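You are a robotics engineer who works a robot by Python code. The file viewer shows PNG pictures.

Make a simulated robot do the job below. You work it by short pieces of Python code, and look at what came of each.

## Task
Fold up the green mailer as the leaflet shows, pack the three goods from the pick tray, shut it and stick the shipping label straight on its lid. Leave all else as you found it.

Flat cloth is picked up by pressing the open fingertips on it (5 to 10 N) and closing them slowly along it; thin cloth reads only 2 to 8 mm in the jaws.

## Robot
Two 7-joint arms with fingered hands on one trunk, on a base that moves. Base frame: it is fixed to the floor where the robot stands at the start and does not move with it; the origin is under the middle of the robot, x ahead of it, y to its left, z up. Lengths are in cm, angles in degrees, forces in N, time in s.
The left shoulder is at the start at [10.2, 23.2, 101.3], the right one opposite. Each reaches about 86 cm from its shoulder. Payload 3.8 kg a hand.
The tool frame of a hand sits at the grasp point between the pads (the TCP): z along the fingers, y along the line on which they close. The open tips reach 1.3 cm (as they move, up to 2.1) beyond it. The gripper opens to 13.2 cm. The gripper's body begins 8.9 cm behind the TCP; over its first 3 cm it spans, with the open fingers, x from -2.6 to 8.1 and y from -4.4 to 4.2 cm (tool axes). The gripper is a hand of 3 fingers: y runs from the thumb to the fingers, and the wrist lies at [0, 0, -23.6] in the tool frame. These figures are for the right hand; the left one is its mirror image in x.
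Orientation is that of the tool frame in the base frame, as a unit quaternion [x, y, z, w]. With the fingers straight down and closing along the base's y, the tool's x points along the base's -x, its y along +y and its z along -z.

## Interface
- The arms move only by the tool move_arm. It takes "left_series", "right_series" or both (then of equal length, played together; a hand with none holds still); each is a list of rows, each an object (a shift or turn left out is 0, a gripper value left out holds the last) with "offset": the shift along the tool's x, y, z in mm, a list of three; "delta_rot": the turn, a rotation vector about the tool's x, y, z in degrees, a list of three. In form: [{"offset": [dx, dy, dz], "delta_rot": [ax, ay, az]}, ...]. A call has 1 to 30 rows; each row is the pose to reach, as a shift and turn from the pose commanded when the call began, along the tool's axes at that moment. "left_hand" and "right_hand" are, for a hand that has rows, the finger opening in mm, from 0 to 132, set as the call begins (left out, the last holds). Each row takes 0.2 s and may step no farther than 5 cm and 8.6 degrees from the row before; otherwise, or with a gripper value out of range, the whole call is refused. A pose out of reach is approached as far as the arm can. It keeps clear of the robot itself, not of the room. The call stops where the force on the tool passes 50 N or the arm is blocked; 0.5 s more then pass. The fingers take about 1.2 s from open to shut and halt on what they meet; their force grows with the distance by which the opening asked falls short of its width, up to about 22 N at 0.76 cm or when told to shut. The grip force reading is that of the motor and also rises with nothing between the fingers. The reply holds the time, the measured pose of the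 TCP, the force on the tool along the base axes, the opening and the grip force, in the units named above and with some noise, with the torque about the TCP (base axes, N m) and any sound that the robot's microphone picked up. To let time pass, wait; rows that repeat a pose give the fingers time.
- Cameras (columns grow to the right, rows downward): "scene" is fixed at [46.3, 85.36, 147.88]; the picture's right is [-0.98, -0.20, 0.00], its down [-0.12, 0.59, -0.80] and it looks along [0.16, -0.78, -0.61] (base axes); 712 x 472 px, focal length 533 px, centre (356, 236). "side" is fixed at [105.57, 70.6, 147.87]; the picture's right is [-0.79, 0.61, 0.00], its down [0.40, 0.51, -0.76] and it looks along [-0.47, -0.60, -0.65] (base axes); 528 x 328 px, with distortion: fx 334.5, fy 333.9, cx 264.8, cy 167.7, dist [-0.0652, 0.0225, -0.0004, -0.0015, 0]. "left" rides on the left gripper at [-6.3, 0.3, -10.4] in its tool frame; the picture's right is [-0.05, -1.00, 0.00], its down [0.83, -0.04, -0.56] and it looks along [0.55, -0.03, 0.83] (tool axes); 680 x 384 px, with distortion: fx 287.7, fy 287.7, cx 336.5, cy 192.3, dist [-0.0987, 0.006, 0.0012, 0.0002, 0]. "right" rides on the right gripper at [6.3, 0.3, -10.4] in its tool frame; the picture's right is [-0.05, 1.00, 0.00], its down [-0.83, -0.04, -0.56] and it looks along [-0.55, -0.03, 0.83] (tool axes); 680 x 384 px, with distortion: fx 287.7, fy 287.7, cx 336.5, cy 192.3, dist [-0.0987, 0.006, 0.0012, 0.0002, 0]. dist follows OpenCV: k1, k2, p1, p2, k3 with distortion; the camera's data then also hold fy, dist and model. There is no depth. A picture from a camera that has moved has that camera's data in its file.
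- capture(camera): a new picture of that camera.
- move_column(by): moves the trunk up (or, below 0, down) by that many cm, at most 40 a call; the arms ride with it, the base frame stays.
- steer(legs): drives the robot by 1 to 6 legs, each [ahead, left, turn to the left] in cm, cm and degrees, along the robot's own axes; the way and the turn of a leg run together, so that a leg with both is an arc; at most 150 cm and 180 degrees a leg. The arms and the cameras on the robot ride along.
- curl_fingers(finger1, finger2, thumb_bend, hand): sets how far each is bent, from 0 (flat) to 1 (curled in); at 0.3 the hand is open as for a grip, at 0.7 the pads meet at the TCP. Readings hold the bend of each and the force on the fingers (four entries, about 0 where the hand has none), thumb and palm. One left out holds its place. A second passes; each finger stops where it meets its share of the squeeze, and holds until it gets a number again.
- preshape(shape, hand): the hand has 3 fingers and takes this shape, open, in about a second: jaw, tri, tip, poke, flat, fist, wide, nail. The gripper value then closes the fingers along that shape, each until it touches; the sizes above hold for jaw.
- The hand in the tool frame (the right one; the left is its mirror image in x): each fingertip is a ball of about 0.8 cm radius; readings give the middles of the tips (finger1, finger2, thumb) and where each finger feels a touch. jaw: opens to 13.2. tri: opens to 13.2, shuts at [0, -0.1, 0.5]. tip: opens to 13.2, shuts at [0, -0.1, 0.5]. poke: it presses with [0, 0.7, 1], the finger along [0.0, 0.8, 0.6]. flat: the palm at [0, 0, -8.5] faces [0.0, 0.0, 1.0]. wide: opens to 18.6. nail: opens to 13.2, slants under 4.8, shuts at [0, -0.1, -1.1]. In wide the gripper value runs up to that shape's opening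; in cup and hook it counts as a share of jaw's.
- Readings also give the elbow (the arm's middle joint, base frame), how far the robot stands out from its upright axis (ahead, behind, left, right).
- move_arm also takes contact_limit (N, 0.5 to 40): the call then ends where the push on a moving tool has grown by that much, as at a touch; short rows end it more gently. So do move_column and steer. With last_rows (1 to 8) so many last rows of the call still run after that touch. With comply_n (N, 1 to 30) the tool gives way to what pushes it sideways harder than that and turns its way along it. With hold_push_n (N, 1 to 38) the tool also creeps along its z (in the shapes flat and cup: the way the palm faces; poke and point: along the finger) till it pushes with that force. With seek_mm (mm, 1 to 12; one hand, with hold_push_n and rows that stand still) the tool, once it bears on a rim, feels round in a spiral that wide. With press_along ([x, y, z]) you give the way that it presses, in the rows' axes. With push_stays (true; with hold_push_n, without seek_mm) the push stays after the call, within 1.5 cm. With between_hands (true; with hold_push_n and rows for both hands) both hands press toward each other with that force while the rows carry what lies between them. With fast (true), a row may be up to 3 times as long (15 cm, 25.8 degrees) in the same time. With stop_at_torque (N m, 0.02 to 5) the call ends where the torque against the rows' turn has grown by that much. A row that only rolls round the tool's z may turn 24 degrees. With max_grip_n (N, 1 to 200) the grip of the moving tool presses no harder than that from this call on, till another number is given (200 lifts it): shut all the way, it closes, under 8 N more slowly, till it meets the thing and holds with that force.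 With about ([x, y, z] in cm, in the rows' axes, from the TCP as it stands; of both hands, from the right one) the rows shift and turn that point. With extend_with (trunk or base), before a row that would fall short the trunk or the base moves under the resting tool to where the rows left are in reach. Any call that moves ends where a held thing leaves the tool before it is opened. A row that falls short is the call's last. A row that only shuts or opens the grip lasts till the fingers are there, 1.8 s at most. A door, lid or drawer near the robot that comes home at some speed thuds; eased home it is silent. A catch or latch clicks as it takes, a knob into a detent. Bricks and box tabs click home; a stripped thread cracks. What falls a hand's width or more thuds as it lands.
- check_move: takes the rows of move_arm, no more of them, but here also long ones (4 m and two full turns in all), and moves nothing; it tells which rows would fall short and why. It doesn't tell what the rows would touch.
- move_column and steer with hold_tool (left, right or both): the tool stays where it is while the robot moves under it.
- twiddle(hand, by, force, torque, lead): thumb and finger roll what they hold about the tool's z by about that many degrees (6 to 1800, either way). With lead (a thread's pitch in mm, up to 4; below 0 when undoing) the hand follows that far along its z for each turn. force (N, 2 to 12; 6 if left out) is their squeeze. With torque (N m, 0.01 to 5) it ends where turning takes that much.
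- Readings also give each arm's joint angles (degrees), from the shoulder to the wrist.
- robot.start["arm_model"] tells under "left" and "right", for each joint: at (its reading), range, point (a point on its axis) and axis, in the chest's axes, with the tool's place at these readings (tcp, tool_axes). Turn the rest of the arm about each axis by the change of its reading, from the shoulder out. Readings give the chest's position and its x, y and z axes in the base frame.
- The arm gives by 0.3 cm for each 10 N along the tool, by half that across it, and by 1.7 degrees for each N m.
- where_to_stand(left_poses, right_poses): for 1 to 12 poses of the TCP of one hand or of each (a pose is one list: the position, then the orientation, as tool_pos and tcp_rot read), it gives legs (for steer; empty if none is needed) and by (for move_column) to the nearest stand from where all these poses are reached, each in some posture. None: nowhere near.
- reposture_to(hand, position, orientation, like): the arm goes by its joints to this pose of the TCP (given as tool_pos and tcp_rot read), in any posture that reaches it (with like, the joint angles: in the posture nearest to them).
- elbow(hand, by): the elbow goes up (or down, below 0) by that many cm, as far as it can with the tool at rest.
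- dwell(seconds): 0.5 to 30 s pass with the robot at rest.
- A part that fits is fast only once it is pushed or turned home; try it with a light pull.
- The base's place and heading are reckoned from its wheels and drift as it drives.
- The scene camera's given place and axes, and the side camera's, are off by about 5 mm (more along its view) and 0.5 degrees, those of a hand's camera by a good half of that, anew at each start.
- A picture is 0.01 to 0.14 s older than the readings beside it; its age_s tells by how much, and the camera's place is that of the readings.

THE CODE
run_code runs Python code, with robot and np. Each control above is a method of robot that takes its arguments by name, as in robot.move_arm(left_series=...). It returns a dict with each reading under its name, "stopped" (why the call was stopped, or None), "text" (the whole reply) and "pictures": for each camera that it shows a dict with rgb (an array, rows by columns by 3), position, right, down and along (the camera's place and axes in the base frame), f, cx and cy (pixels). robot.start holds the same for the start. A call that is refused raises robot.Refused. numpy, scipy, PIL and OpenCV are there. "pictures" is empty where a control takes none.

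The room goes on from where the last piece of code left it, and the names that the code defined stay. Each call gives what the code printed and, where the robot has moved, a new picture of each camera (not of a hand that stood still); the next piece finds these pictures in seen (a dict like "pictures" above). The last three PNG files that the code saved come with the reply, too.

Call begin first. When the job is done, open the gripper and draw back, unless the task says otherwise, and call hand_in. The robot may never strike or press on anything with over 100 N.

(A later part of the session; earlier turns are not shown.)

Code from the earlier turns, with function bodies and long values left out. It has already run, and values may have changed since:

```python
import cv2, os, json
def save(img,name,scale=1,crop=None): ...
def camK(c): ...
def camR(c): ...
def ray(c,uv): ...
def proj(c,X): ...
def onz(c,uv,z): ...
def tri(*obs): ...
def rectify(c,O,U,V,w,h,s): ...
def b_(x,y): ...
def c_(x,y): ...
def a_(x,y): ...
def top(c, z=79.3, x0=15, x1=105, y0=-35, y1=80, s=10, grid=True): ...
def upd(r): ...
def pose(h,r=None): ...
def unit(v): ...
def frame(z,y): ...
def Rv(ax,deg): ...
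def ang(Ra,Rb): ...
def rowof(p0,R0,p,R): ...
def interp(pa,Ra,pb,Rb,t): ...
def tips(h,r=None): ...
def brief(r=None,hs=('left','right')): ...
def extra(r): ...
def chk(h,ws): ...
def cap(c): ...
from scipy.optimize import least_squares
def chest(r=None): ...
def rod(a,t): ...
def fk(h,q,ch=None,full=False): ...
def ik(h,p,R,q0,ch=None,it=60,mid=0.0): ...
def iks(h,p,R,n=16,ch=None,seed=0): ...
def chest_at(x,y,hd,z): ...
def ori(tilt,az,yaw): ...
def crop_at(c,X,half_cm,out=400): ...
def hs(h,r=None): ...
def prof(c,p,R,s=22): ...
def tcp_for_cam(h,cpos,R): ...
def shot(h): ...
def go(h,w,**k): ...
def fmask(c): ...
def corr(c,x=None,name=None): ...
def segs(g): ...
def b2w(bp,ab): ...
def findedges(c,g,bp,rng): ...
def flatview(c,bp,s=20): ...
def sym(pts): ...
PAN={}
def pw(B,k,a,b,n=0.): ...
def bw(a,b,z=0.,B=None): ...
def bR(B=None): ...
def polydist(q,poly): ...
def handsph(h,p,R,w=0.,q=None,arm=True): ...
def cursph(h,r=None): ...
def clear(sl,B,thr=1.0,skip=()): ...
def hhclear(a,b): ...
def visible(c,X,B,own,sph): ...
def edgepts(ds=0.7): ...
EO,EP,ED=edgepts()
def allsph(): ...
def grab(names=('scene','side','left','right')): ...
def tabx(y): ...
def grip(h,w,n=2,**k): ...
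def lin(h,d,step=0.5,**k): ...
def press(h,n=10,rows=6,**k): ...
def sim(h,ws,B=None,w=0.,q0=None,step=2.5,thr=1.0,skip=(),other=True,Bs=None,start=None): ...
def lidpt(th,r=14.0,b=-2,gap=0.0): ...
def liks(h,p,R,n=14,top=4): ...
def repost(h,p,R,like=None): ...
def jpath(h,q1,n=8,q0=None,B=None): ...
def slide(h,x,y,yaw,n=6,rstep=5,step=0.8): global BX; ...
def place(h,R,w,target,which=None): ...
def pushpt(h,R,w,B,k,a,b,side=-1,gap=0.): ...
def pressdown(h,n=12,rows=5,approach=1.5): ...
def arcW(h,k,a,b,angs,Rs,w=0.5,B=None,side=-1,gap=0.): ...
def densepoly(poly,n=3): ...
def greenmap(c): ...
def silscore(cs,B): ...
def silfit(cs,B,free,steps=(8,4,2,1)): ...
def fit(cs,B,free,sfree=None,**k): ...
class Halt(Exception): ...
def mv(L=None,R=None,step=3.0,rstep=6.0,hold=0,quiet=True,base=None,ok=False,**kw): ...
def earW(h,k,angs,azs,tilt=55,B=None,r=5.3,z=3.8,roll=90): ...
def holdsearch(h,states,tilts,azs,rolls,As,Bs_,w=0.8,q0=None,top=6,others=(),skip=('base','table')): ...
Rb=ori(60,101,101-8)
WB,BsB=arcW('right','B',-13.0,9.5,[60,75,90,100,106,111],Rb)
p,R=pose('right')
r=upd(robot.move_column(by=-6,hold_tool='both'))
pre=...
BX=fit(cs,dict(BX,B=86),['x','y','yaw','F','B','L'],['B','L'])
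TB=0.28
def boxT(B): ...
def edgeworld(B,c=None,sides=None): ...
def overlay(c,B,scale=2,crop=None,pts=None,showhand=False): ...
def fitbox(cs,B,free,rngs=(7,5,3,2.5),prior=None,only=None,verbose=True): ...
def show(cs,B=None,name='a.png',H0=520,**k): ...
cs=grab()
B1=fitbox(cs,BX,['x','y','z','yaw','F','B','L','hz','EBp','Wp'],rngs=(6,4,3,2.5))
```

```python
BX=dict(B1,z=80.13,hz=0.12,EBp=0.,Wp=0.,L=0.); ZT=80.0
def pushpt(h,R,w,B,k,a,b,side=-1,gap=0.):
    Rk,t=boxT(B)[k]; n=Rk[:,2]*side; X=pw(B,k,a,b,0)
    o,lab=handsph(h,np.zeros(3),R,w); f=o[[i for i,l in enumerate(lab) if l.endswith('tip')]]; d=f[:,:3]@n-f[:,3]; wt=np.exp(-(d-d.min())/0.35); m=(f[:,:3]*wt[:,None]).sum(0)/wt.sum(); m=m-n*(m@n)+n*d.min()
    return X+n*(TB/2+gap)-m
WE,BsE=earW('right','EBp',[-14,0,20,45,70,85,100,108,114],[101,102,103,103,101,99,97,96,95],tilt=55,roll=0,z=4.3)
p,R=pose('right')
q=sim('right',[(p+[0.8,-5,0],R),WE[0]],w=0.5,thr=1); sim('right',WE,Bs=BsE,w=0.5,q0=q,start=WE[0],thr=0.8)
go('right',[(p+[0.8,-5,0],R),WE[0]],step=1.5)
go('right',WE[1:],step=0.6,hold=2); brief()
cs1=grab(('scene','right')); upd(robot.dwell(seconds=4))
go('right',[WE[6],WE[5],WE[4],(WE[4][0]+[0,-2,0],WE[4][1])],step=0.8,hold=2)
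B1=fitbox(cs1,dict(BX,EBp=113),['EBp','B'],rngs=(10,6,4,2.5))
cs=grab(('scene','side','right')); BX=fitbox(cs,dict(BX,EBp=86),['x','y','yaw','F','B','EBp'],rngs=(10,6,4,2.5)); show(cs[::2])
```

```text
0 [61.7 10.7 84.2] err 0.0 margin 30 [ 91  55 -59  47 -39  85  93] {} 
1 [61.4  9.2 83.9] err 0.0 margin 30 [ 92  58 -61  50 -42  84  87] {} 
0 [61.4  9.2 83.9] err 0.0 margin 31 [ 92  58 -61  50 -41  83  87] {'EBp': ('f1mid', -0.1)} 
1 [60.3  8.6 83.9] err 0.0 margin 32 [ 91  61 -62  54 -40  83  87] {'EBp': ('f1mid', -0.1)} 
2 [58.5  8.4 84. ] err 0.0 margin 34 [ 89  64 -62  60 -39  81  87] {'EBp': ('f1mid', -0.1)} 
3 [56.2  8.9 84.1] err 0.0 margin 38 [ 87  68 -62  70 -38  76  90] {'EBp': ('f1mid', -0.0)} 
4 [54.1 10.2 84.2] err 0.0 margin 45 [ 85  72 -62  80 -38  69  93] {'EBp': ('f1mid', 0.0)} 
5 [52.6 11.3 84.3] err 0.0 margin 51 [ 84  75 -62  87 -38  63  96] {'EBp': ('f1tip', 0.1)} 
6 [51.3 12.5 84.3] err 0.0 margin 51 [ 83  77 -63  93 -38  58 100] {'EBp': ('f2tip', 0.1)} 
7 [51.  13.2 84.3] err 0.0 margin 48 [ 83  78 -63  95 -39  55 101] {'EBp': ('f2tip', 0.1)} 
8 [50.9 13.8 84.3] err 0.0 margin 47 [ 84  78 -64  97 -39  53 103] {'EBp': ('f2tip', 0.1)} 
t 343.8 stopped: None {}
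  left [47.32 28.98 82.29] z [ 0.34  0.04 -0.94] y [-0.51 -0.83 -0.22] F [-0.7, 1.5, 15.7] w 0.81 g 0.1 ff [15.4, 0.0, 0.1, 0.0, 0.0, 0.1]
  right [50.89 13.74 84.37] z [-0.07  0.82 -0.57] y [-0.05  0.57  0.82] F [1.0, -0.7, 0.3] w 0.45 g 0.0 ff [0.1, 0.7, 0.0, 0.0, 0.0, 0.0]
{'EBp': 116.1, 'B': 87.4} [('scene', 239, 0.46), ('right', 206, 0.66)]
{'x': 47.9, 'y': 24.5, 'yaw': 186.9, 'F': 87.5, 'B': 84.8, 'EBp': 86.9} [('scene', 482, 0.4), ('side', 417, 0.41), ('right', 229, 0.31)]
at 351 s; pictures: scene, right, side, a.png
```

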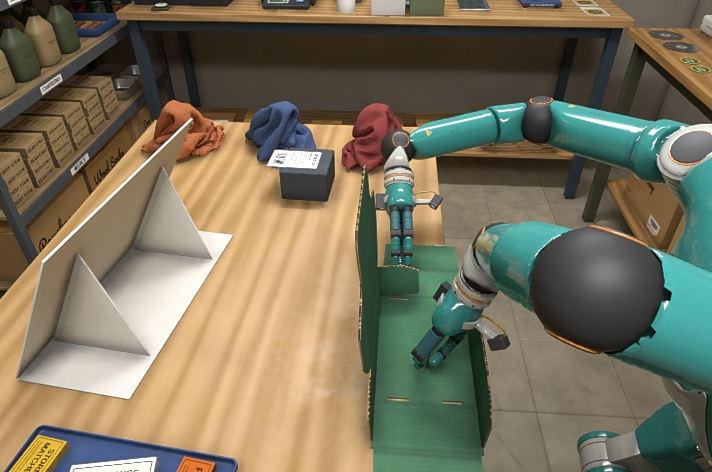

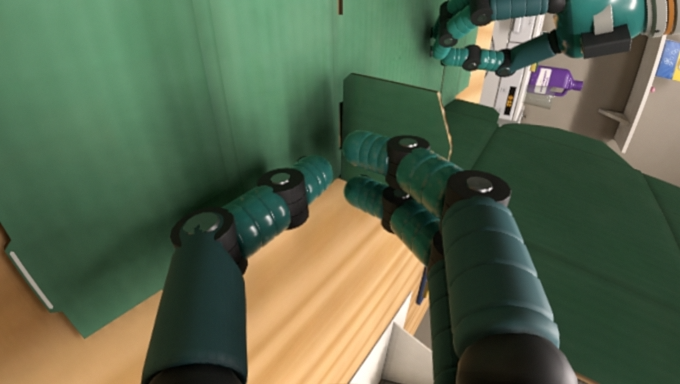

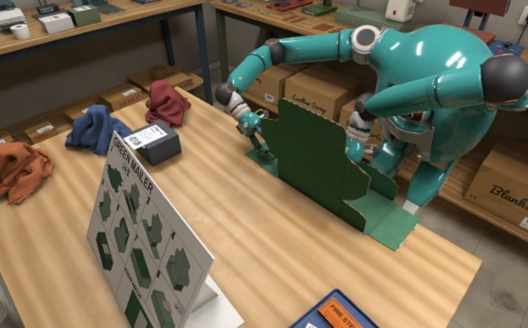

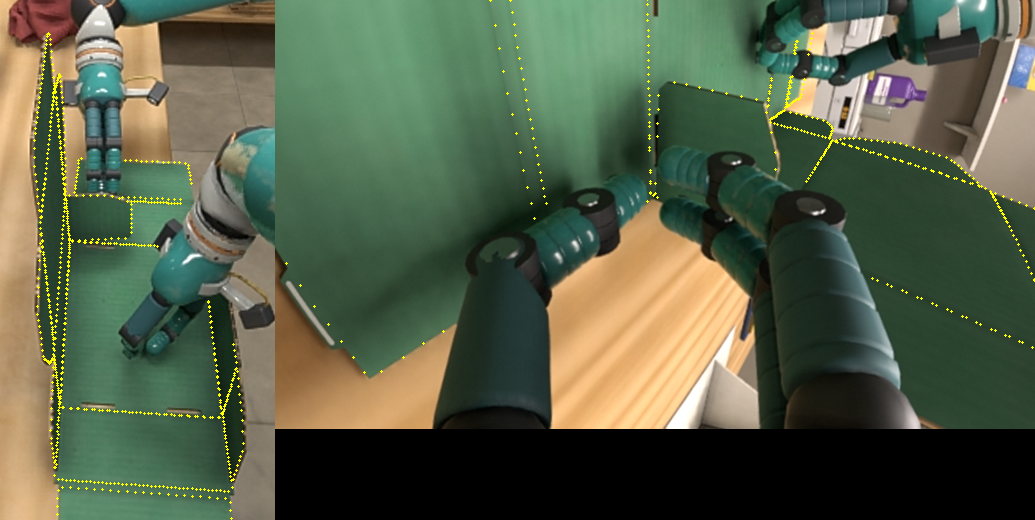

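```python
WE,BsE=earW('right','EFp',[-14,0,20,45,70,85,100,108,114],[85,85,85,87,91,94,96,97,97],tilt=55,roll=0,z=4.3)
p,R=pose('right')
pre=[(p+[0.5,-6,1],R),(WE[0][0]+[1,-5,1],WE[0][1]),WE[0]]
q=sim('right',pre,w=0.5,thr=1.5); sim('right',WE,Bs=BsE,w=0.5,q0=q,start=WE[0],thr=0.8); t=chk('right',pre+WE); print(t)
assert t.startswith('every')
go('right',pre,step=1.5)
go('right',WE[1:],step=0.6,hold=2); brief()
cs1=grab(('scene','right')); upd(robot.dwell(seconds=4))
go('right',[WE[6],WE[5],WE[4],(WE[4][0]+[0.5,-3,1],WE[4][1])],step=0.8,hold=2)
B1=fitbox(cs1,dict(BX,EFp=113),['EFp','F'],rngs=(10,6,4,2.5))
cs=grab(('scene','side','right')); BX=fitbox(cs,dict(BX,EFp=86),['x','y','yaw','F','B','EBp','EFp'],rngs=(10,6,4,2.5)); show(cs[::2])
```

```text
0 [54.5  2.3 85.2] err 0.0 margin 34 [ 80  76 -54  71 -38  81  88] {} 
1 [39.4  1.3 84.9] err 0.0 margin 25 [ 53 112 -53 119 -13  44  76] {} 
2 [38.4  6.3 83.9] err 0.0 margin 18 [ 54 107 -51 126 -22  34  87] {'EFp': ('f2dist', 1.1)} 
0 [38.4  6.3 83.9] err 0.0 margin 18 [ 54 107 -51 126 -22  35  87] {'EFp': ('f2mid', -0.1)} 
1 [39.7  6.1 83.9] err 0.0 margin 20 [ 55 105 -50 123 -24  36  89] {'EFp': ('f2mid', -0.1)} 
2 [41.6  6.2 84. ] err 0.0 margin 24 [ 57 102 -50 120 -28  39  93] {'EFp': ('f2mid', -0.1)} 
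3 [43.7  7.3 84.1] err 0.0 margin 29 [ 61  96 -50 115 -33  43  98] {'EFp': ('f2mid', -0.0)} 
4 [45.5  9.  84.2] err 0.0 margin 34 [ 67  90 -52 109 -38  49 102] {'EFp': ('f2mid', 0.0)} 
5 [46.6 10.4 84.2] err 0.0 margin 38 [ 71  85 -53 106 -40  52 103] {'EFp': ('f2tip', 0.1)} 
6 [47.6 11.8 84.2] err 0.0 margin 41 [ 74  82 -54 103 -42  54 104] {'EFp': ('f1tip', 0.1), 'EBp': ('f2tip', 0.5)} 
7 [47.7 12.6 84.2] err 0.0 margin 41 [ 75  80 -55 102 -42  55 104] {'EFp': ('f1tip', 0.1), 'EBp': ('f2tip', 0.7)} 
8 [47.7 13.2 84.2] err 0.0 margin 41 [ 76  80 -56 102 -43  54 105] {'EFp': ('f1tip', 0.1)} 
every row is in reach
right fingertips at the last pose, as now bent (base frame): [[46.4, 14.0, 84.8], [48.8, 14.4, 84.7], [47.8, 12.8, 83.0]]
t 361.2 stopped: None {}
  left [47.25 28.93 82.32] z [ 0.34  0.04 -0.94] y [-0.51 -0.83 -0.22] F [-3.1, 2.1, 16.9] w 0.74 g 0.0 ff [17.4, 0.0, 0.0, 0.0, 0.0, 0.0]
  right [47.74 13.14 84.2 ] z [-0.1   0.81 -0.57] y [-0.07  0.57  0.82] F [0.2, -0.9, 0.7] w 0.38 g 0.0 ff [0.9, 0.0, 0.0, 0.0, 0.0, 0.1]
{'EFp': 115.0, 'F': 87.9} [('scene', 489, 0.47), ('right', 274, 0.85)]
{'x': 47.9, 'y': 24.5, 'yaw': 187.0, 'F': 84.7, 'B': 84.8, 'EBp': 89.1, 'EFp': 86.7} [('scene', 505, 0.46), ('side', 395, 0.41), ('right', 327, 0.61)]
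at 368 s; pictures: scene, right, side, a.png
```

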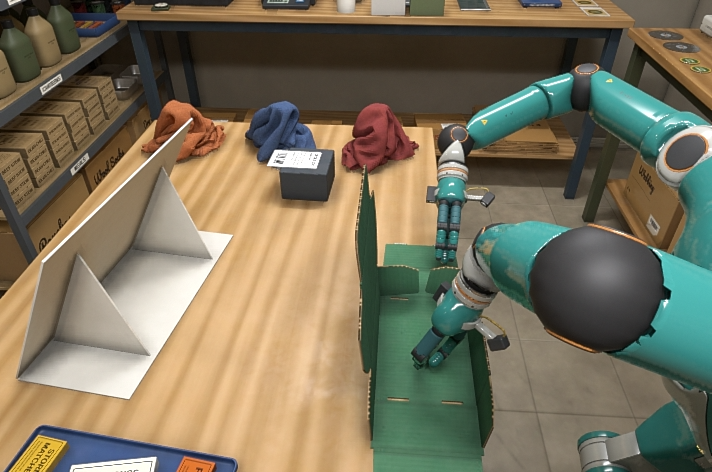

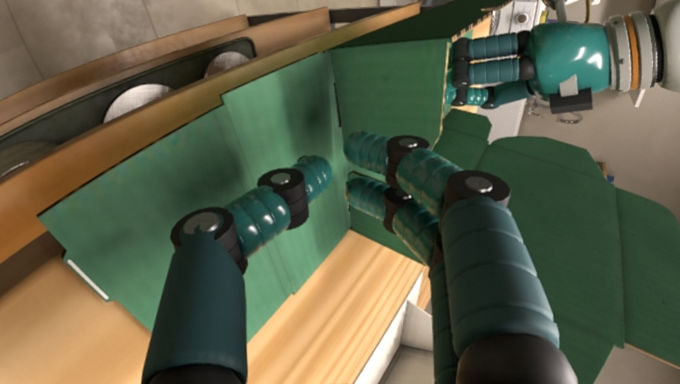

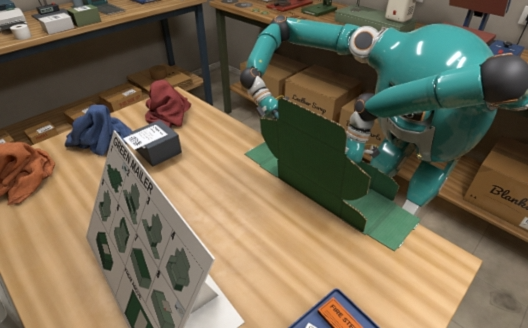

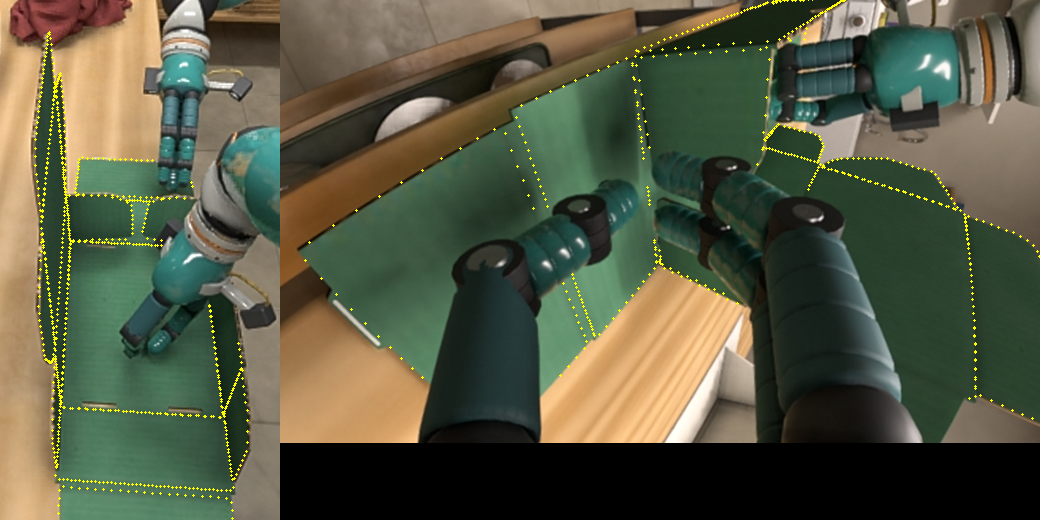

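```python
Rh=ori(6,97,187); ph=place('right',Rh,2.0,bw(0.3,6.0,0.14)); p,R=pose('right')
WR=[(p+[0,-2,8],R),(np.array([47,8,97.]),ori(30,97,140)),(ph+[-1,-3,12],ori(12,97,187)),(ph+[0,0,8],Rh),(ph+[0,0,1.2],Rh)]
p,R=pose('left')
WL=[(p+[0,0,2.5],R),(p+[0,1,11],ori(10,7,240)),(np.array([46,42,96.]),ori(35,-83,262)),(np.array([44,52,90.]),ori(55,-75,285))]
q=sim('left',WL,w=0.8,thr=1.5,other=None); sl=handsph('left',*WL[-1],0.5,q); print(chk('left',WL))
qr=sim('right',WR,w=2.0,thr=1.5,other=sl); print(chk('right',WR))
sr=handsph('right',ph,Rh,2.0,qr)
def mir(azs): return [194-a for a in azs]
WE,BsE=earW('left','EFm',[-14,0,20,45,70,85,100,108,115],[a-180 for a in mir([85,85,85,87,91,94,96,97,97])],tilt=55,roll=0,z=4.3)
q=sim('left',WE,Bs=BsE,w=0.5,q0=q,start=WL[-1],thr=0.8,other=sr)
WE2,BsE2=earW('left','EBm',[-14,0,20,45,70,85,100,108,115],[a-180 for a in mir([101,102,103,103,101,99,97,96,95])],tilt=55,roll=0,z=4.3)
q=sim('left',WE2,Bs=BsE2,w=0.5,q0=q,start=WE[-1],thr=0.8,other=sr)
```

```text
0 [47.3 29.  84.8] err 0.0 margin 17 [ 139   42 -107  113  -96   64  154] {} 
1 [47.3 30.  93.3] err 0.0 margin 22 [138  49 -92 104 -78  79 139] {} 
2 [46. 42. 96.] err 0.0 margin 32 [116  87 -78 111 -54  61 124] {} 
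3 [44. 52. 90.] err 0.0 margin 30 [ 91 105 -79 112 -22  46  95] {} 
every row is in reach
left fingertips at the last pose, as now bent (base frame): [[43.2, 50.6, 90.1], [45.6, 51.2, 90.1], [44.0, 52.4, 88.1]]
0 [46.1  4.2 93.1] err 0.0 margin 38 [ 70  98 -46 105 -29  61 102] {} 
1 [47.  8. 97.] err 0.0 margin 33 [ 96  85 -49 106 -58  82  90] {} 
2 [47.9 15.5 93.7] err 0.0 margin 27 [113  67 -65 106 -74  88  62] {} 
3 [48.9 18.5 89.7] err 0.0 margin 28 [116  59 -74 102 -78  86  65] {} 
4 [48.9 18.5 82.9] err 0.0 margin 32 [112  58 -80 103 -84  78  65] {'base': ('f1tip', 1.3), 'table': ('f1tip', 1.5)} 
every row is in reach
right fingertips at the last pose, as now bent (base frame): [[48.0, 17.2, 82.4], [47.8, 19.6, 82.7], [50.1, 18.7, 82.7]]
0 [34.2 39.8 83.8] err 0.0 margin 1 [ 90 102 -90 143 -66  10 135] {'EFm': ('f2mid', -0.2)} 
1 [35.4 40.4 83.9] err 0.0 margin 3 [ 88 102 -87 140 -57  12 128] {'EFm': ('f2mid', -0.2)} 
2 [37.2 40.7 84. ] err 0.0 margin 7 [ 88 100 -85 137 -53  14 124] {'EFm': ('f2mid', -0.2)} 
3 [39.5 40.2 84.2] err 0.0 margin 12 [ 89  96 -83 131 -49  18 121] {'EFm': ('f2mid', -0.1)} 
4 [41.7 38.9 84.4] err 0.0 margin 15 [ 91  91 -81 125 -46  24 118] {'EFm': ('f2mid', 0.0)} 
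5 [43.1 37.9 84.5] err 0.0 margin 23 [ 92  87 -80 120 -44  28 116] {'EFm': ('f2tip', 0.1)} 
6 [44.4 36.7 84.5] err 0.0 margin 27 [ 93  83 -80 117 -44  30 115] {'EFm': ('f1tip', 0.1)} 
7 [44.7 35.9 84.5] err 0.0 margin 28 [ 94  82 -80 116 -44  31 115] {'EFm': ('f1tip', 0.1)} 
8 [44.8 35.3 84.5] err 0.0 margin 28 [ 95  81 -81 116 -44  30 117] {'EFm': ('f1tip', 0.1)} 
0 [57.4 42.8 83.8] err 0.0 margin 34 [ 94  68 -74  74 -33  60  95] {'EBm': ('f1mid', -0.2)} 
1 [56.1 43.1 83.9] err 0.0 margin 55 [ 93  69 -74  77 -33  60  95] {'EBm': ('f1mid', -0.2)} 
2 [54.3 42.9 84. ] err 0.0 margin 56 [ 92  72 -73  82 -33  58  95] {'EBm': ('f1mid', -0.2)} 
3 [52.2 41.8 84.2] err 0.0 margin 55 [ 92  75 -74  89 -34  54  98] {'EBm': ('f1mid', -0.1)} 
4 [50.5 40.  84.4] err 0.0 margin 47 [ 92  77 -75  96 -35  48 102] {'EBm': ('f1mid', 0.0)} 
5 [49.3 38.6 84.5] err 0.0 margin 42 [ 93  78 -76 102 -37  42 106] {'EBm': ('f1tip', 0.1)} 
6 [48.4 37.2 84.5] err 0.0 margin 37 [ 94  79 -78 107 -40  36 111] {'EBm': ('f2tip', 0.1)} 
7 [48.2 36.4 84.5] err 0.0 margin 35 [ 95  78 -80 108 -41  34 113] {'EBm': ('f2tip', 0.1)} 
8 [48.3 35.7 84.5] err 0.0 margin 34 [ 96  78 -81 109 -42  32 115] {'EBm': ('f2tip', 0.1)}
at 368 s; pictures: scene, side
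```

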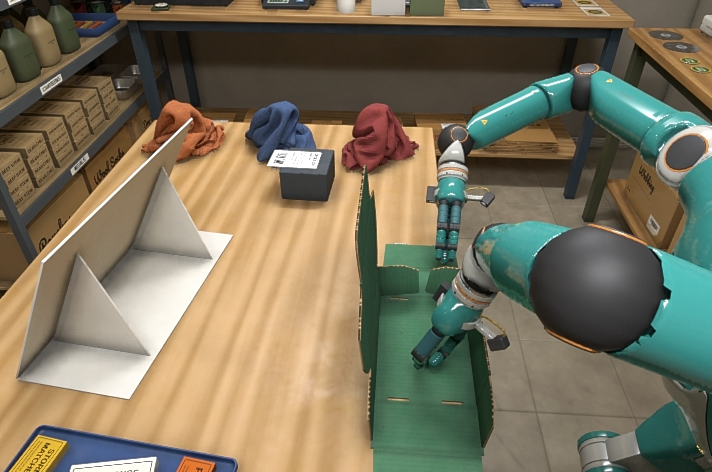

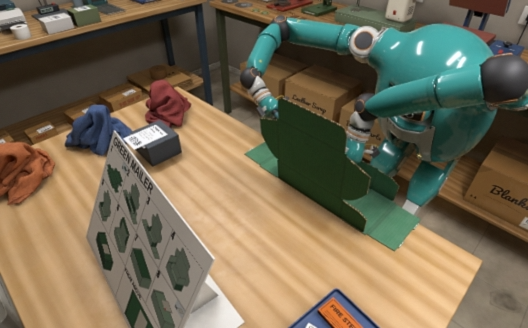

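```python
go('left',WL[0],step=0.8); go('left',WL[1:],left_hand=4)
r=upd(robot.move_column(by=6,hold_tool='both')); print(r['chest position'],r['stopped'])
go('right',WR[:4],right_hand=20)
cs=grab(); BX=fitbox(cs,BX,['x','y','yaw','F','B','EBp','EFp'],rngs=(5,3,2.5))
ph=place('right',Rh,2.0,bw(0.3,6.0,0.14))
go('right',(ph+[0,0,1.2],Rh),step=1.5,hold=2); pressdown('right',18); hs('right')
```

```text
[0.76, 25.05, 112.46] None
{'x': 47.8, 'y': 24.5, 'yaw': 187.0, 'F': 85.3, 'B': 84.7, 'EBp': 88.2, 'EFp': 87.8} [('scene', 590, 0.42), ('side', 411, 0.45), ('left', 364, 0.71), ('right', 294, 0.4)]
right pressing: tips z [81.36 81.47 81.34] F [-2.37, -1.63, 13.86] ff [15.5, 0.0, 0.0, 0.0, 3.2, 0.0] None
right jaw w 2.14 bend [0.65, 0.64, 0.64] tips [[1.21, 1.85, 0.3], [-1.22, 1.77, 0.43], [0.02, -1.89, 0.44]] ff [15.5, 0.0, 0.0, 0.0, 3.2, 0.0] g 0.1 {'left_mean force': [-0.07, 0.04, -0.2], 'right_mean force': [-2.37, -1.63, 13.86], 'right_still pressing with': 18, 'right_touch': [[1.62, 1.63, 1.31], None, [0.52, -2.11, 1.46]], "right joints allow a turn about the tool's z of": [110.0, -230.0]} None
at 385 s; pictures: scene, right, left, side
```

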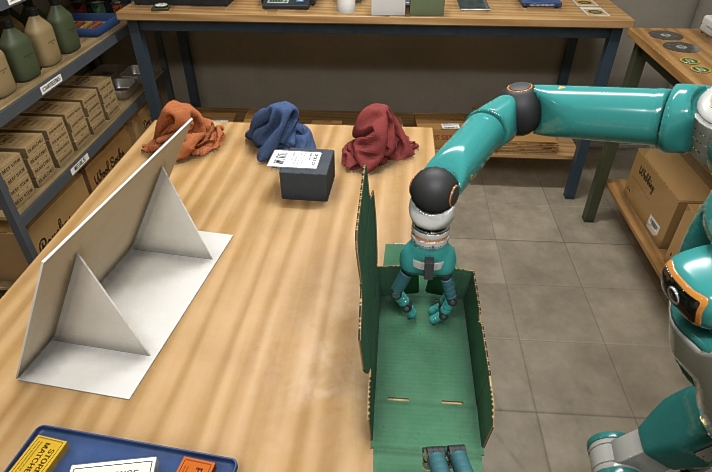

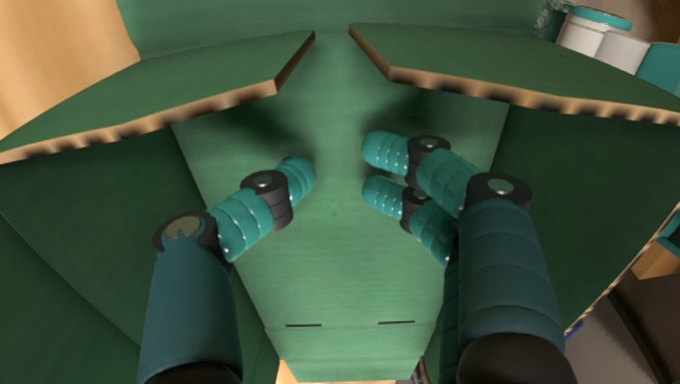

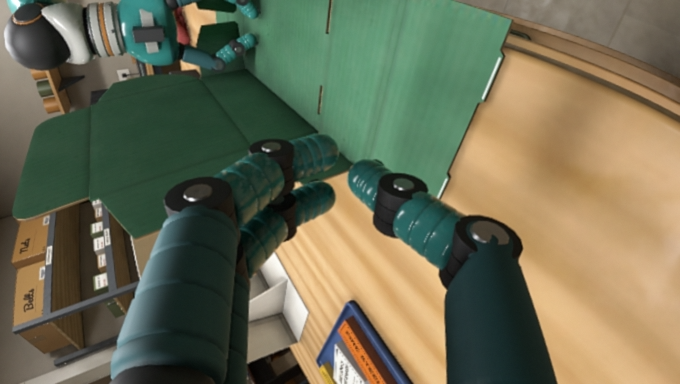

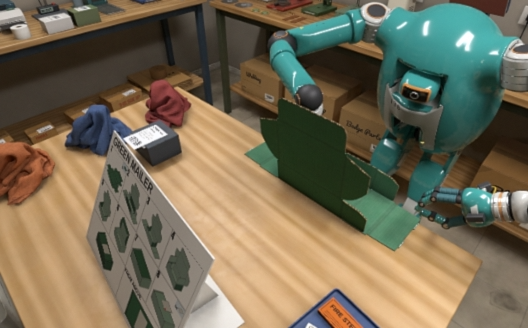

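```python
AN=[-14,0,20,45,70,85,100,108,115]
WE2,BsE2=earW('left','EBm',AN,[a-180 for a in mir([101,102,103,103,101,99,97,96,95])],tilt=55,roll=0,z=4.3)
pre=[(WE2[0][0]+[-0.5,7,2],WE2[0][1]),WE2[0]]
sim('left',pre,w=0.5,thr=1.5); t=chk('left',pre+WE2); assert t.startswith('every'),t
go('left',pre,step=2)
go('left',WE2[1:],step=0.6,hold=2); brief(hs=('left',))
upd(robot.dwell(seconds=4.5))
go('left',[WE2[6],WE2[5],WE2[4],(WE2[4][0]+[0,3,0.5],WE2[4][1])],step=0.8,hold=2)
cs=grab(); BX=fitbox(cs,dict(BX,EBm=86),['x','y','yaw','F','B','EBm'],rngs=(10,6,4,2.5))
WE,BsE=earW('left','EFm',AN,[a-180 for a in mir([85,85,85,87,91,94,96,97,97])],tilt=55,roll=0,z=4.3)
p,R=pose('left'); pre=[(p+[-0.5,5,1],R),(WE[0][0]+[0,5.5,1],WE[0][1]),WE[0]]
sim('left',pre,w=0.5,thr=1.5); t=chk('left',pre+WE); assert t.startswith('every'),t
go('left',pre,step=1.5)
go('left',WE[1:],step=0.6,hold=2); brief(hs=('left',))
upd(robot.dwell(seconds=4.5))
go('left',[WE[6],WE[5],WE[4],(WE[4][0]+[0,4,1],WE[4][1])],step=0.8,hold=2)
cs=grab(); BX=fitbox(cs,dict(BX,EFm=86),['x','y','yaw','F','B','EBm','EFm','EBp','EFp'],rngs=(10,6,4,2.5)); show([cs[0],cs[2]])
```

```text
0 [56.8 49.8 85.8] err 0.0 margin 42 [ 91  63 -92  56 -15  68  76] {} 
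1 [57.3 42.8 83.8] err 0.0 margin 50 [ 90  58 -90  61 -19  59  80] {'EBm': ('f1mid', 1.0)} 
t 394.8 stopped: None {}
  left [48.3  35.67 84.6 ] z [ 0.13 -0.81 -0.58] y [ 0.09 -0.57  0.82] F [-0.2, 1.3, 0.6] w 0.36 g 0.1 ff [0.0, 1.0, 0.0, 0.0, 0.0, 0.0]
{'x': 47.9, 'y': 24.6, 'yaw': 187.1, 'F': 85.2, 'B': 85.3, 'EBm': 87.6} [('scene', 488, 0.3), ('side', 397, 0.45), ('left', 213, 0.66), ('right', 147, 0.33)]
0 [49.9 48.  85.9] err 0.0 margin 45 [ 93  75 -98  83 -13  53  76] {} 
1 [34.2 45.4 84.8] err 0.0 margin 14 [ 75  99 -92 130 -17  16  78] {} 
2 [34.2 39.9 83.8] err 0.0 margin 10 [  85   90 -102  133  -26    4   89] {'EFm': ('f2mid', 1.0)} 
t 412.4 stopped: None {}
  left [44.83 35.38 84.54] z [ 0.1  -0.81 -0.57] y [ 0.07 -0.57  0.82] F [0.4, 1.1, 1.3] w 0.33 g 0.0 ff [0.9, 0.1, 0.1, 0.1, 0.1, 0.0]
{'x': 47.9, 'y': 24.6, 'yaw': 187.2, 'F': 84.7, 'B': 85.2, 'EBm': 87.7, 'EFm': 86.9, 'EBp': 89.1, 'EFp': 85.9} [('scene', 484, 0.32), ('side', 400, 0.42), ('left', 298, 0.61), ('right', 153, 0.45)]
at 420 s; pictures: scene, left, side, a.png
```

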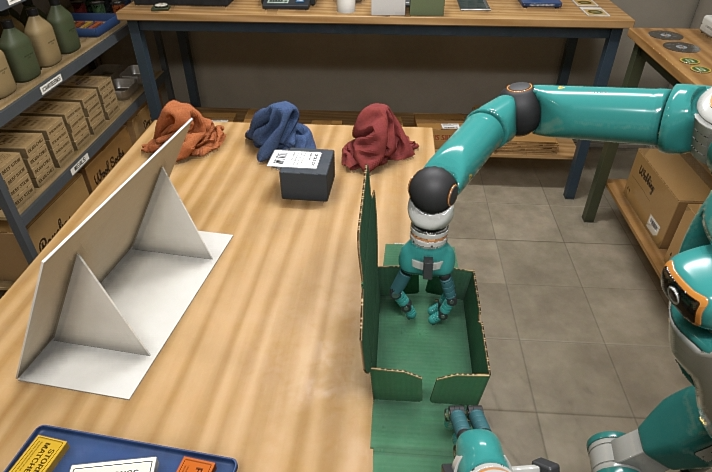

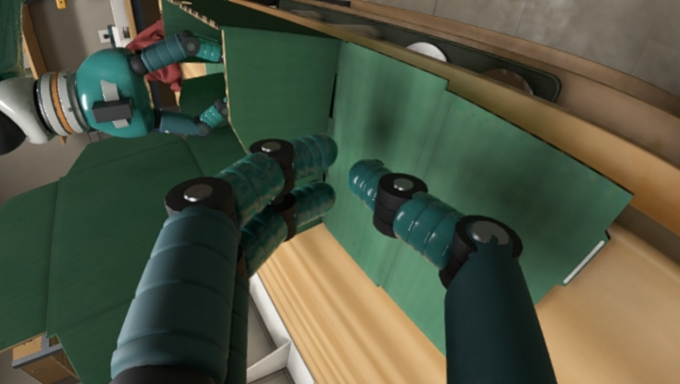

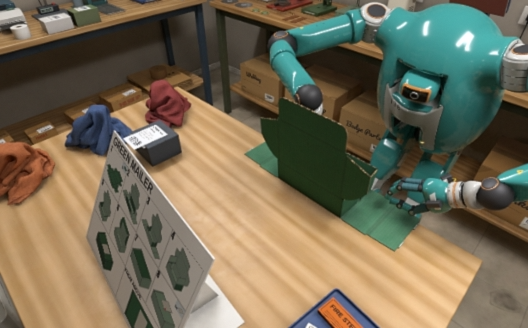

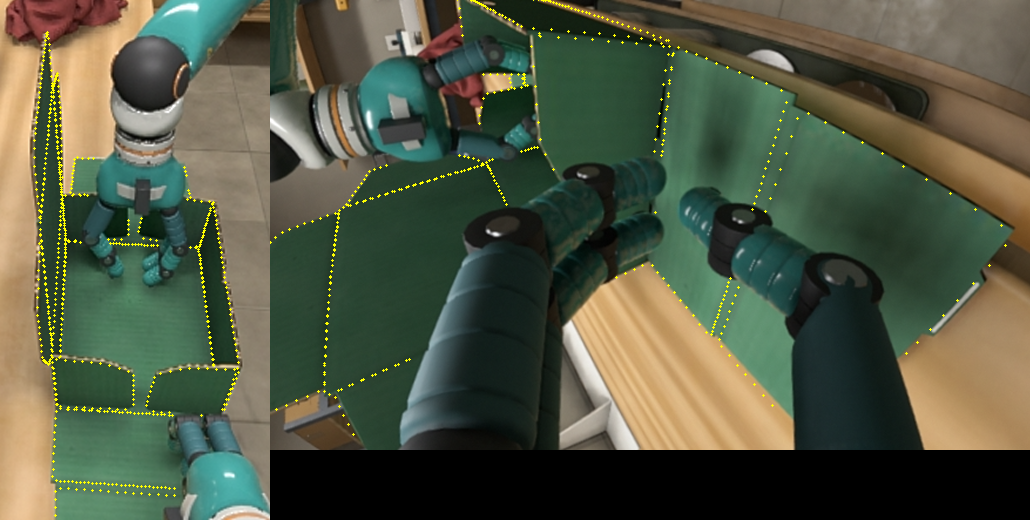

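```python
def sideB(B,n,Sa,rho): return dict(B,**{'S'+n:Sa,'R'+n:rho/2,'I'+n:rho/2})
def thumbpt(h,R,w,B,k,a,b,gap=0.):
    X=pw(B,k,a,b,-(TB/2+0.8+gap)); return X-R@np.array([0,-(w/2+0.85),0.45])
def pinchpose(h,B,n,a=0.5,zt=3.5,r=5.0,gt=0.,gf=0.):
    s=1 if n=='p' else -1
    T_=pw(B,'S'+n,a,s*(11.5+zt),-(TB/2+0.8+gt)); F_=pw(B,'I'+n,a,s*(19.85+r),-(TB/2+0.8+gf))
    y=unit(F_-T_); av=bR(B)[:,0]; z=np.cross(av,y)*(-s); 
    inward=-s*bR(B)[:,1]
    z=np.cross(av,y)
    if z@(inward*y[2]-np.array([0,0,1])*(y@inward))<0: z=-z
    R=frame(z,y); return (T_+F_)/2-R@[0,0,0.48],R,np.linalg.norm(F_-T_)-1.68
Rk=ori(88,-76,-76); wk=13.1
seq=[(0,0,6.55,2.0),(0,0,6.55,0),(8,6,6.55,0),(20,15,6.4,0),(35,20,5,0),(50,22,3,0),(70,24,2,0),(88,26,1.5,0),(91,45,1.5,0),(91,65,1.5,0)]
WK=[];BK=[]
for Sa,rho,a,gp in seq:
    Bt=sideB(BX,'m',Sa,rho); WK.append((thumbpt('left',Rk,wk,Bt,'Im',a,-24.3,gp),Rk)); BK.append(Bt)
p,R=pose('left')
pre=[(p+[-2,8,5],R),(WK[0][0]+[-3,8,9],Rk),(WK[0][0]+[-3,6,0],Rk),(WK[0][0]+[-1.2,0,0],Rk)]
q=sim('left',pre,w=wk,thr=1.5); q=sim('left',WK,Bs=BK,w=wk,q0=q,start=pre[-1],thr=1.0); print(chk('left',pre+WK))
for Sa,rho in ((65,20),(80,30),(90,45),(90,70),(90,90),(90,120),(90,150),(90,180)):
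    Bt=sideB(BX,'m',Sa,rho); p_,R_,w_=pinchpose('left',Bt,'m',zt=3.3,r=4.6); print(Sa,rho,'w',round(w_,1),'tilt',round(np.degrees(np.arccos(-R_[2,2]))),end=' ')
    q=sim('left',[(p_,R_)],B=Bt,w=w_,q0=q,start=(p_,R_),thr=0.8)
```

```text
0 [39.9 51.2 90.4] err 0.0 margin 30 [  96  100 -102  113  -15   40   80] {'Im': ('thdist', -0.7), 'table': ('thtip', -0.5)} 
1 [35.3 56.1 93.6] err 0.0 margin 32 [ 67 101 -93 102  24  71  38] {} 
2 [35.3 54.1 84.6] err 0.0 margin 43 [ 57  88 -88  94  23  69  31] {} 
3 [37.1 48.1 84.6] err 0.0 margin 44 [ 56  84 -84 100  23  58  31] {} 
0 [38.3 48.1 84.6] err 0.0 margin 46 [ 57  83 -83  98  22  58  33] {'table': ('thtip', 0.7)} 
1 [38.3 48.1 86.6] err 0.0 margin 43 [ 57  85 -81 101  22  57  35] {'Im': ('thmid', -0.8), 'table': ('thtip', 0.7)} 
2 [38.3 48.1 88.9] err 0.0 margin 40 [ 58  88 -80 104  22  56  37] {'Im': ('thmid', -0.1)} 
3 [38.5 47.4 92.3] err 0.0 margin 35 [ 59  92 -77 109  23  54  40] {'Im': ('thtip', -0.0)} 
4 [40.1 45.7 95.6] err 0.0 margin 32 [ 63  92 -74 111  22  50  46] {'Im': ('thtip', -0.0)} 
5 [42.4 43.4 98. ] err 0.0 margin 32 [ 67  90 -72 111  21  45  51] {'Im': ('thtip', -0.0)} 
6 [ 44.   39.4 100.1] err 0.0 margin 30 [ 71  86 -71 113  20  38  55] {'Im': ('thtip', 0.0)} 
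7 [ 45.   35.3 100.5] err 0.0 margin 29 [ 73  81 -70 114  20  31  56] {'Im': ('thtip', 0.0)} 
8 [45.2 33.2 99.8] err 0.0 margin 29 [ 74  78 -70 114  20  27  55] {'Im': ('thtip', 0.1)} 
9 [45.4 31.9 98.7] err 0.0 margin 30 [ 73  75 -70 114  19  26  54] {'Im': ('thtip', 0.1)} 
every row is in reach
left fingertips at the last pose, as now bent (base frame): [[44.3, 30.8, 99.6], [46.6, 31.5, 99.6], [45.4, 31.4, 97.6]]
65 20 w 8.2 tilt 105 0 [45.4 40.  87.4] err 0.0 margin 46 [ 57  60 -68  78  16  68  45] {'Sm': ('thtip', 0.0), 'Im': ('f2tip', 0.0), 'table': ('fore', -2.4)} 
80 30 w 8.2 tilt 85 0 [45.7 37.6 88.3] err 0.0 margin 49 [ 68  70 -75  94   7  47  56] {'EFm': ('thtip', 0.4), 'Sm': ('thtip', 0.0), 'Im': ('f1tip', 0.0)} 
90 45 w 8.1 tilt 67 0 [46.  35.6 88.2] err 0.0 margin 40 [ 86  73 -88 103  -7  32  75] {'EFm': ('thtip', -0.1), 'EBm': ('thtip', 0.6), 'Sm': ('thtip', 0.0), 'Im': ('f2tip', 0.0)} 
90 70 w 7.6 tilt 54 0 [46.1 34.7 87.6] err 0.0 margin 37 [ 103   71 -104  106  -20   25   93] {'EFm': ('thtip', -0.1), 'EBm': ('thtip', 0.6), 'Sm': ('thtip', 0.0), 'Im': ('f1tip', 0.0)} 
90 90 w 6.8 tilt 44 0 [46.1 34.3 86.8] err 0.0 margin 30 [ 117   66 -116  107  -29   23  108] {'EFm': ('thtip', -0.1), 'EBm': ('thtip', 0.6), 'Sm': ('thtip', 0.0), 'Im': ('f1tip', 0.0)} 
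90 120 w 5.3 tilt 28 0 [46.2 34.2 85.6] err 0.0 margin 15 [ 132   54 -131  106  -37   23  127] {'EFm': ('thtip', -0.1), 'EBm': ('thtip', 0.6), 'Sm': ('thtip', 0.0), 'Im': ('f1tip', 0.0)} 
90 150 w 3.4 tilt 12 0 [46.1 34.7 84.6] err 0.0 margin 8 [ 140   41 -139  103  -41   29  140] {'EFm': ('thtip', -0.1), 'EBm': ('thtip', 0.6), 'Sm': ('thtip', 0.0), 'Im': ('f1tip', 0.0)} 
90 180 w 1.2 tilt 5 0 [46.  35.6 83.9] err 0.0 margin 5 [ 143   28 -141   96  -43   41  149] {'EFm': ('thtip', -0.1), 'EBm': ('thtip', 0.6), 'Sm': ('thtip', 0.0), 'Im': ('f2tip', 0.0)}
at 420 s; pictures: scene, side
```

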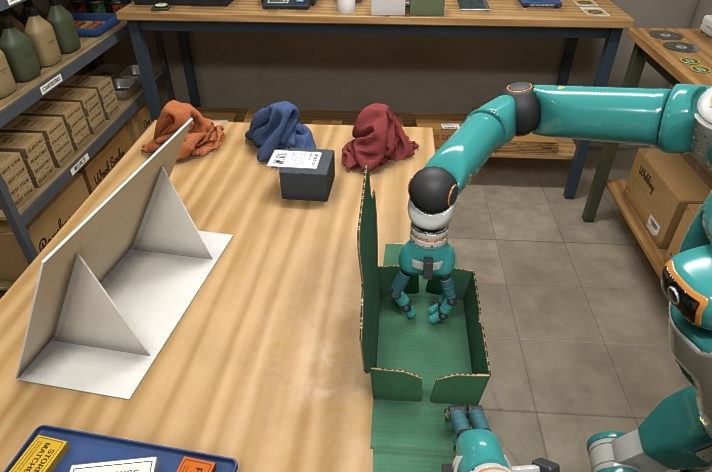

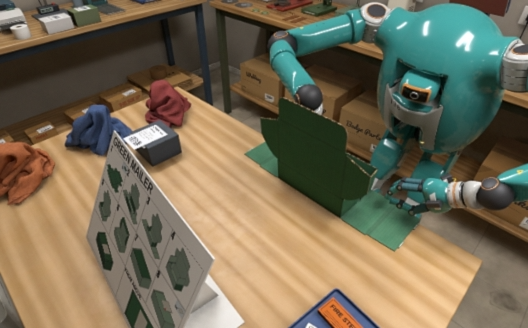

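```python
go('left',[(p+[-1,6,5],R),(WK[0][0]+[-3,8,9],Rk)])
go('left',pre[2:]+[WK[0]],left_hand=131,step=1.5,hold=2); brief(hs=('left',)); print(tips('left'))
go('left',WK[1:4],step=0.7,hold=2); brief()
cs=grab(); B1=fit(cs,BK[3],['x','y','yaw','Sm','Im'],['Sm','Im']); show([cs[1],cs[2]],B1)
```

```text
t 425.9 stopped: None {}
  left [38.31 47.92 84.54] z [ 0.24 -0.97 -0.04] y [ 0.01 -0.04  1.  ] F [0.1, -0.7, 0.0] w 13.03 g 0.1 ff [0.0, 0.1, 0.0, 0.1, 0.0, 0.0]
[[37.31 46.77 91.89]
 [39.69 47.36 91.9 ]
 [38.33 47.82 77.11]]
t 429.2 stopped: None {}
  left [38.53 47.48 92.18] z [ 0.24 -0.97 -0.04] y [ 0.01 -0.04  1.  ] F [0.1, -1.0, -0.6] w 13.09 g 0.0 ff [0.0, 0.0, 0.0, 0.0, 0.9, 0.0]
  right [48.89 18.51 81.96] z [-0.01  0.1  -1.  ] y [-0.99 -0.12 -0.  ] F [-1.8, -1.4, 17.6] w 1.98 g 0.0 ff [18.3, 0.0, 0.0, 0.0, 0.0, 0.1]
 sil {'Sm': 20, 'Im': 4.5}
{'x': 47.9, 'y': 24.6, 'yaw': 187.1, 'Sm': 18.0, 'Im': 8.6} [('scene', 508, 0.38), ('side', 426, 0.37), ('left', 504, 0.93), ('right', 155, 0.44)]
at 429 s; pictures: scene, left, side, a.png
```

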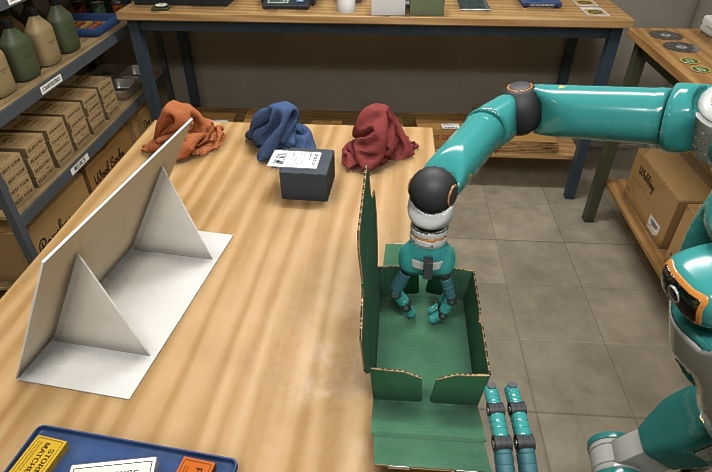

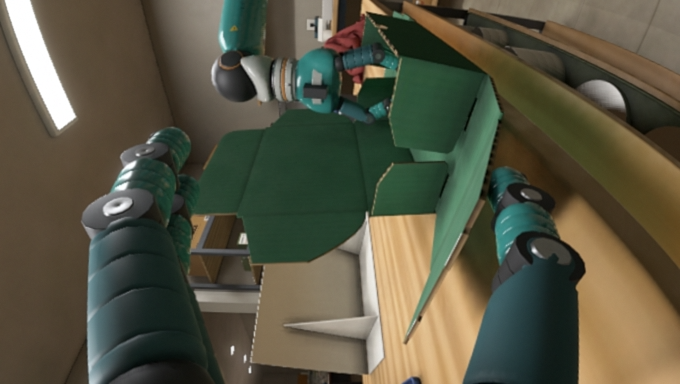

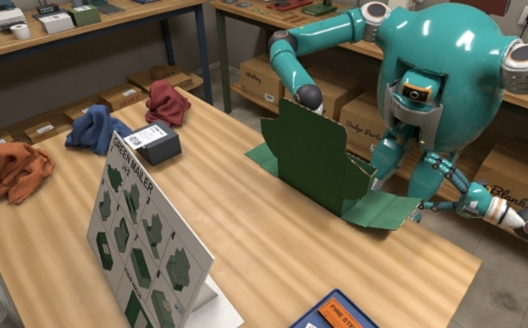

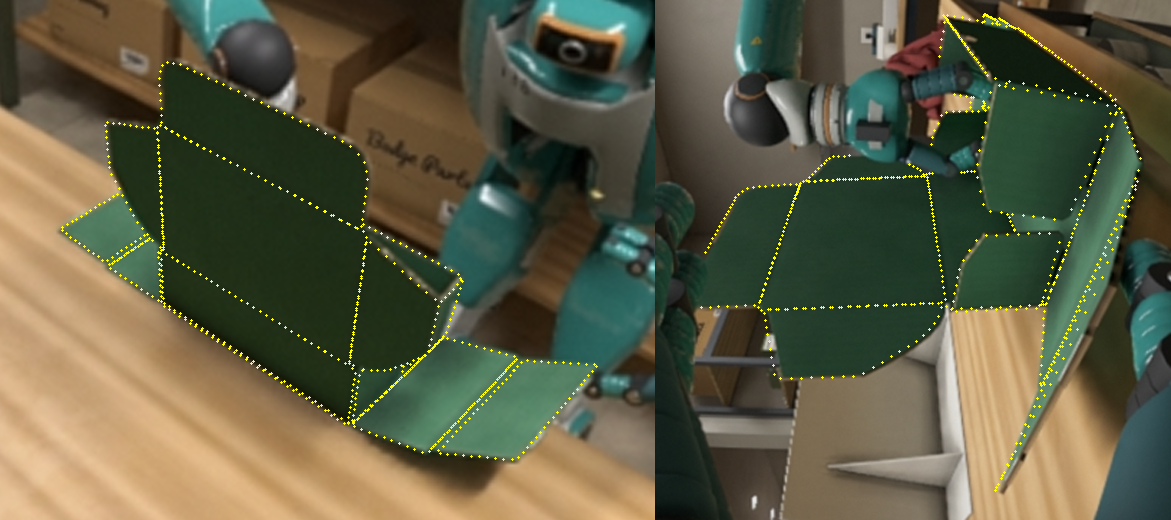

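```python
go('left',WK[4:8],step=0.8,hold=2); brief()
cs=grab(); B1=fit(cs,dict(BK[7],Rm=10,Im=10,Sm=85),['x','y','yaw','Sm','Im','F','B'],['Sm','Im']); show([cs[0],cs[1],cs[2]],B1)
```

```text
t 434.7 stopped: None {}
  left [ 44.75  35.46 100.52] z [ 0.24 -0.97 -0.03] y [ 0.01 -0.03  1.  ] F [0.5, 1.3, 0.8] w 13.1 g 0.1 ff [0.1, 0.1, 0.0, 0.0, 1.7, 0.0]
  right [48.89 18.51 81.96] z [-0.01  0.1  -1.  ] y [-0.99 -0.12 -0.  ] F [-0.3, 0.1, 18.3] w 1.97 g 0.1 ff [18.3, 0.1, 0.0, 0.0, 0.0, 0.0]
 sil {'Sm': 85, 'Im': 14.0}
{'x': 47.8, 'y': 24.7, 'yaw': 187.1, 'Sm': 84.3, 'Im': 20.6, 'F': 84.4, 'B': 85.1} [('scene', 375, 0.47), ('side', 364, 0.45), ('left', 247, 0.67), ('right', 167, 0.68)]
at 435 s; pictures: scene, left, side, a.png
```

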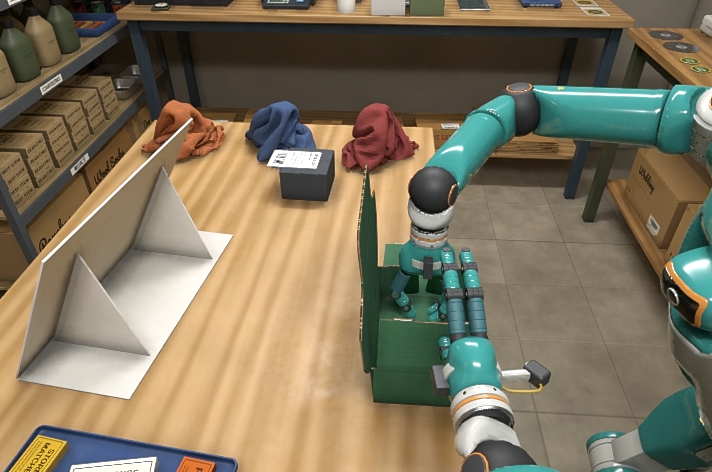

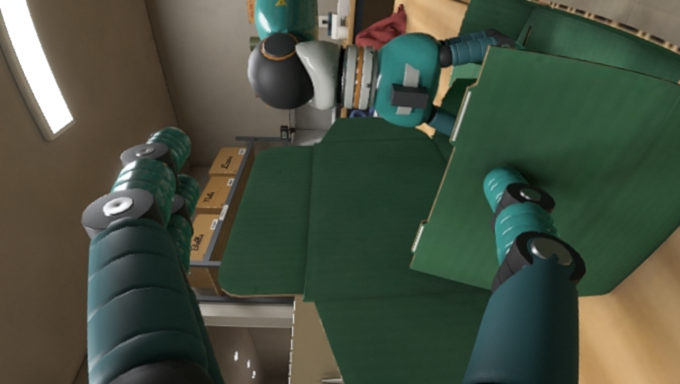

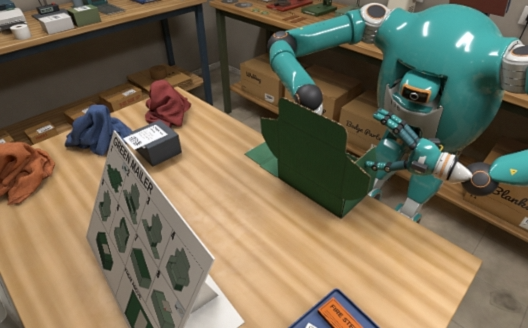

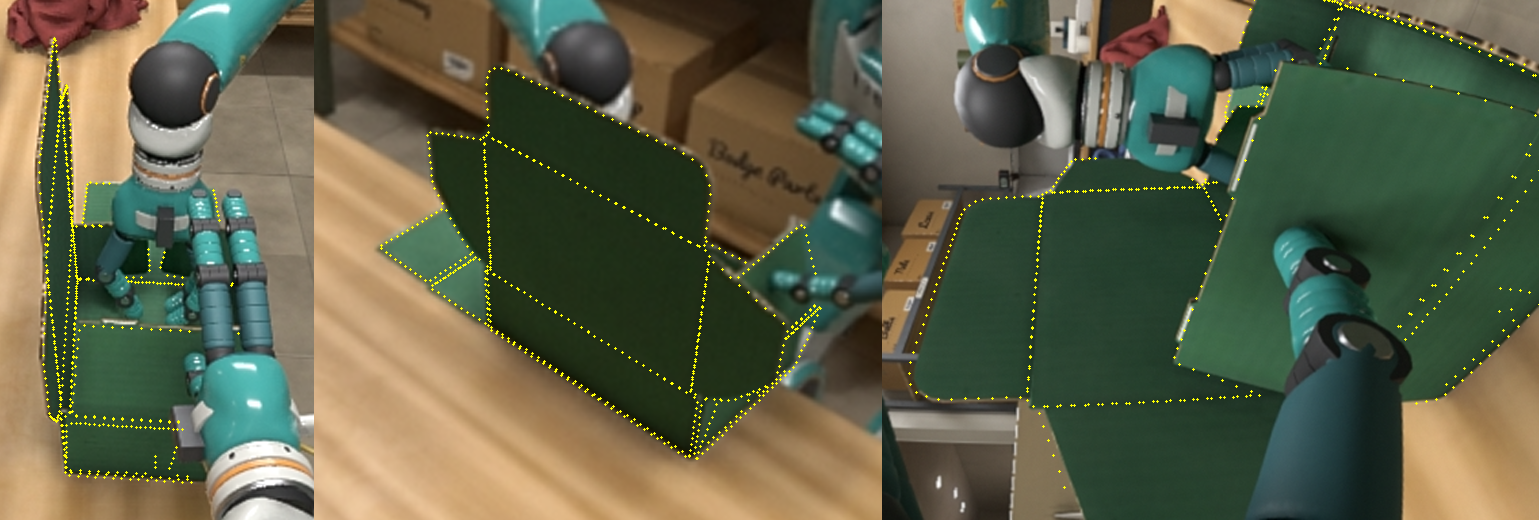

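```python
WK2=[(thumbpt('left',Rk,wk,sideB(BX,'m',90,rho),'Im',1.5,-24.3),Rk) for rho in (35,50,62,72)]
go('left',WK2,step=0.7,hold=2); brief()
upd(robot.dwell(seconds=4))
cs=grab(); B1=fit(cs,sideB(BX,'m',88,72),['x','y','yaw','Sm','Im','F','B'],['Sm','Im'])
go('left',[WK2[1],WK[7],WK[6],(WK[6][0]+[0,5,0],Rk)],step=1.0,hold=2)
cs=grab(); B2=fit(cs,sideB(BX,'m',65,30),['x','y','yaw','Sm','Im','F','B'],['Sm','Im']); show([cs[0],cs[1],cs[2]],B2)
```

```text
t 436.8 stopped: None {}
  left [45.63 31.76 98.58] z [ 0.24 -0.97 -0.03] y [ 0.01 -0.03  1.  ] F [0.3, 1.7, 1.8] w 13.09 g 0.0 ff [0.0, 0.0, 0.1, 0.0, 2.2, 0.0]
  right [48.84 18.61 82.01] z [-0.01  0.1  -1.  ] y [-0.99 -0.12 -0.  ] F [-1.4, -0.5, 17.0] w 2.02 g 0.1 ff [17.0, 0.1, 0.0, 0.0, 0.0, 0.0]
 sil {'Sm': 89.0, 'Im': 40.0}
{'x': 47.8, 'y': 24.7, 'yaw': 187.0, 'Sm': 90.8, 'Im': 35.1, 'F': 84.9, 'B': 85.2} [('scene', 393, 0.42), ('side', 360, 0.43), ('left', 247, 0.62), ('right', 177, 0.61)]
 sil {'Sm': 67.0, 'Im': 31.0}
{'x': 47.8, 'y': 24.7, 'yaw': 187.2, 'Sm': 66.8, 'Im': 31.2, 'F': 82.3, 'B': 85.2} [('scene', 412, 0.44), ('side', 377, 0.41), ('left', 266, 0.95), ('right', 165, 0.7)]
at 444 s; pictures: scene, left, side, a.png
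```

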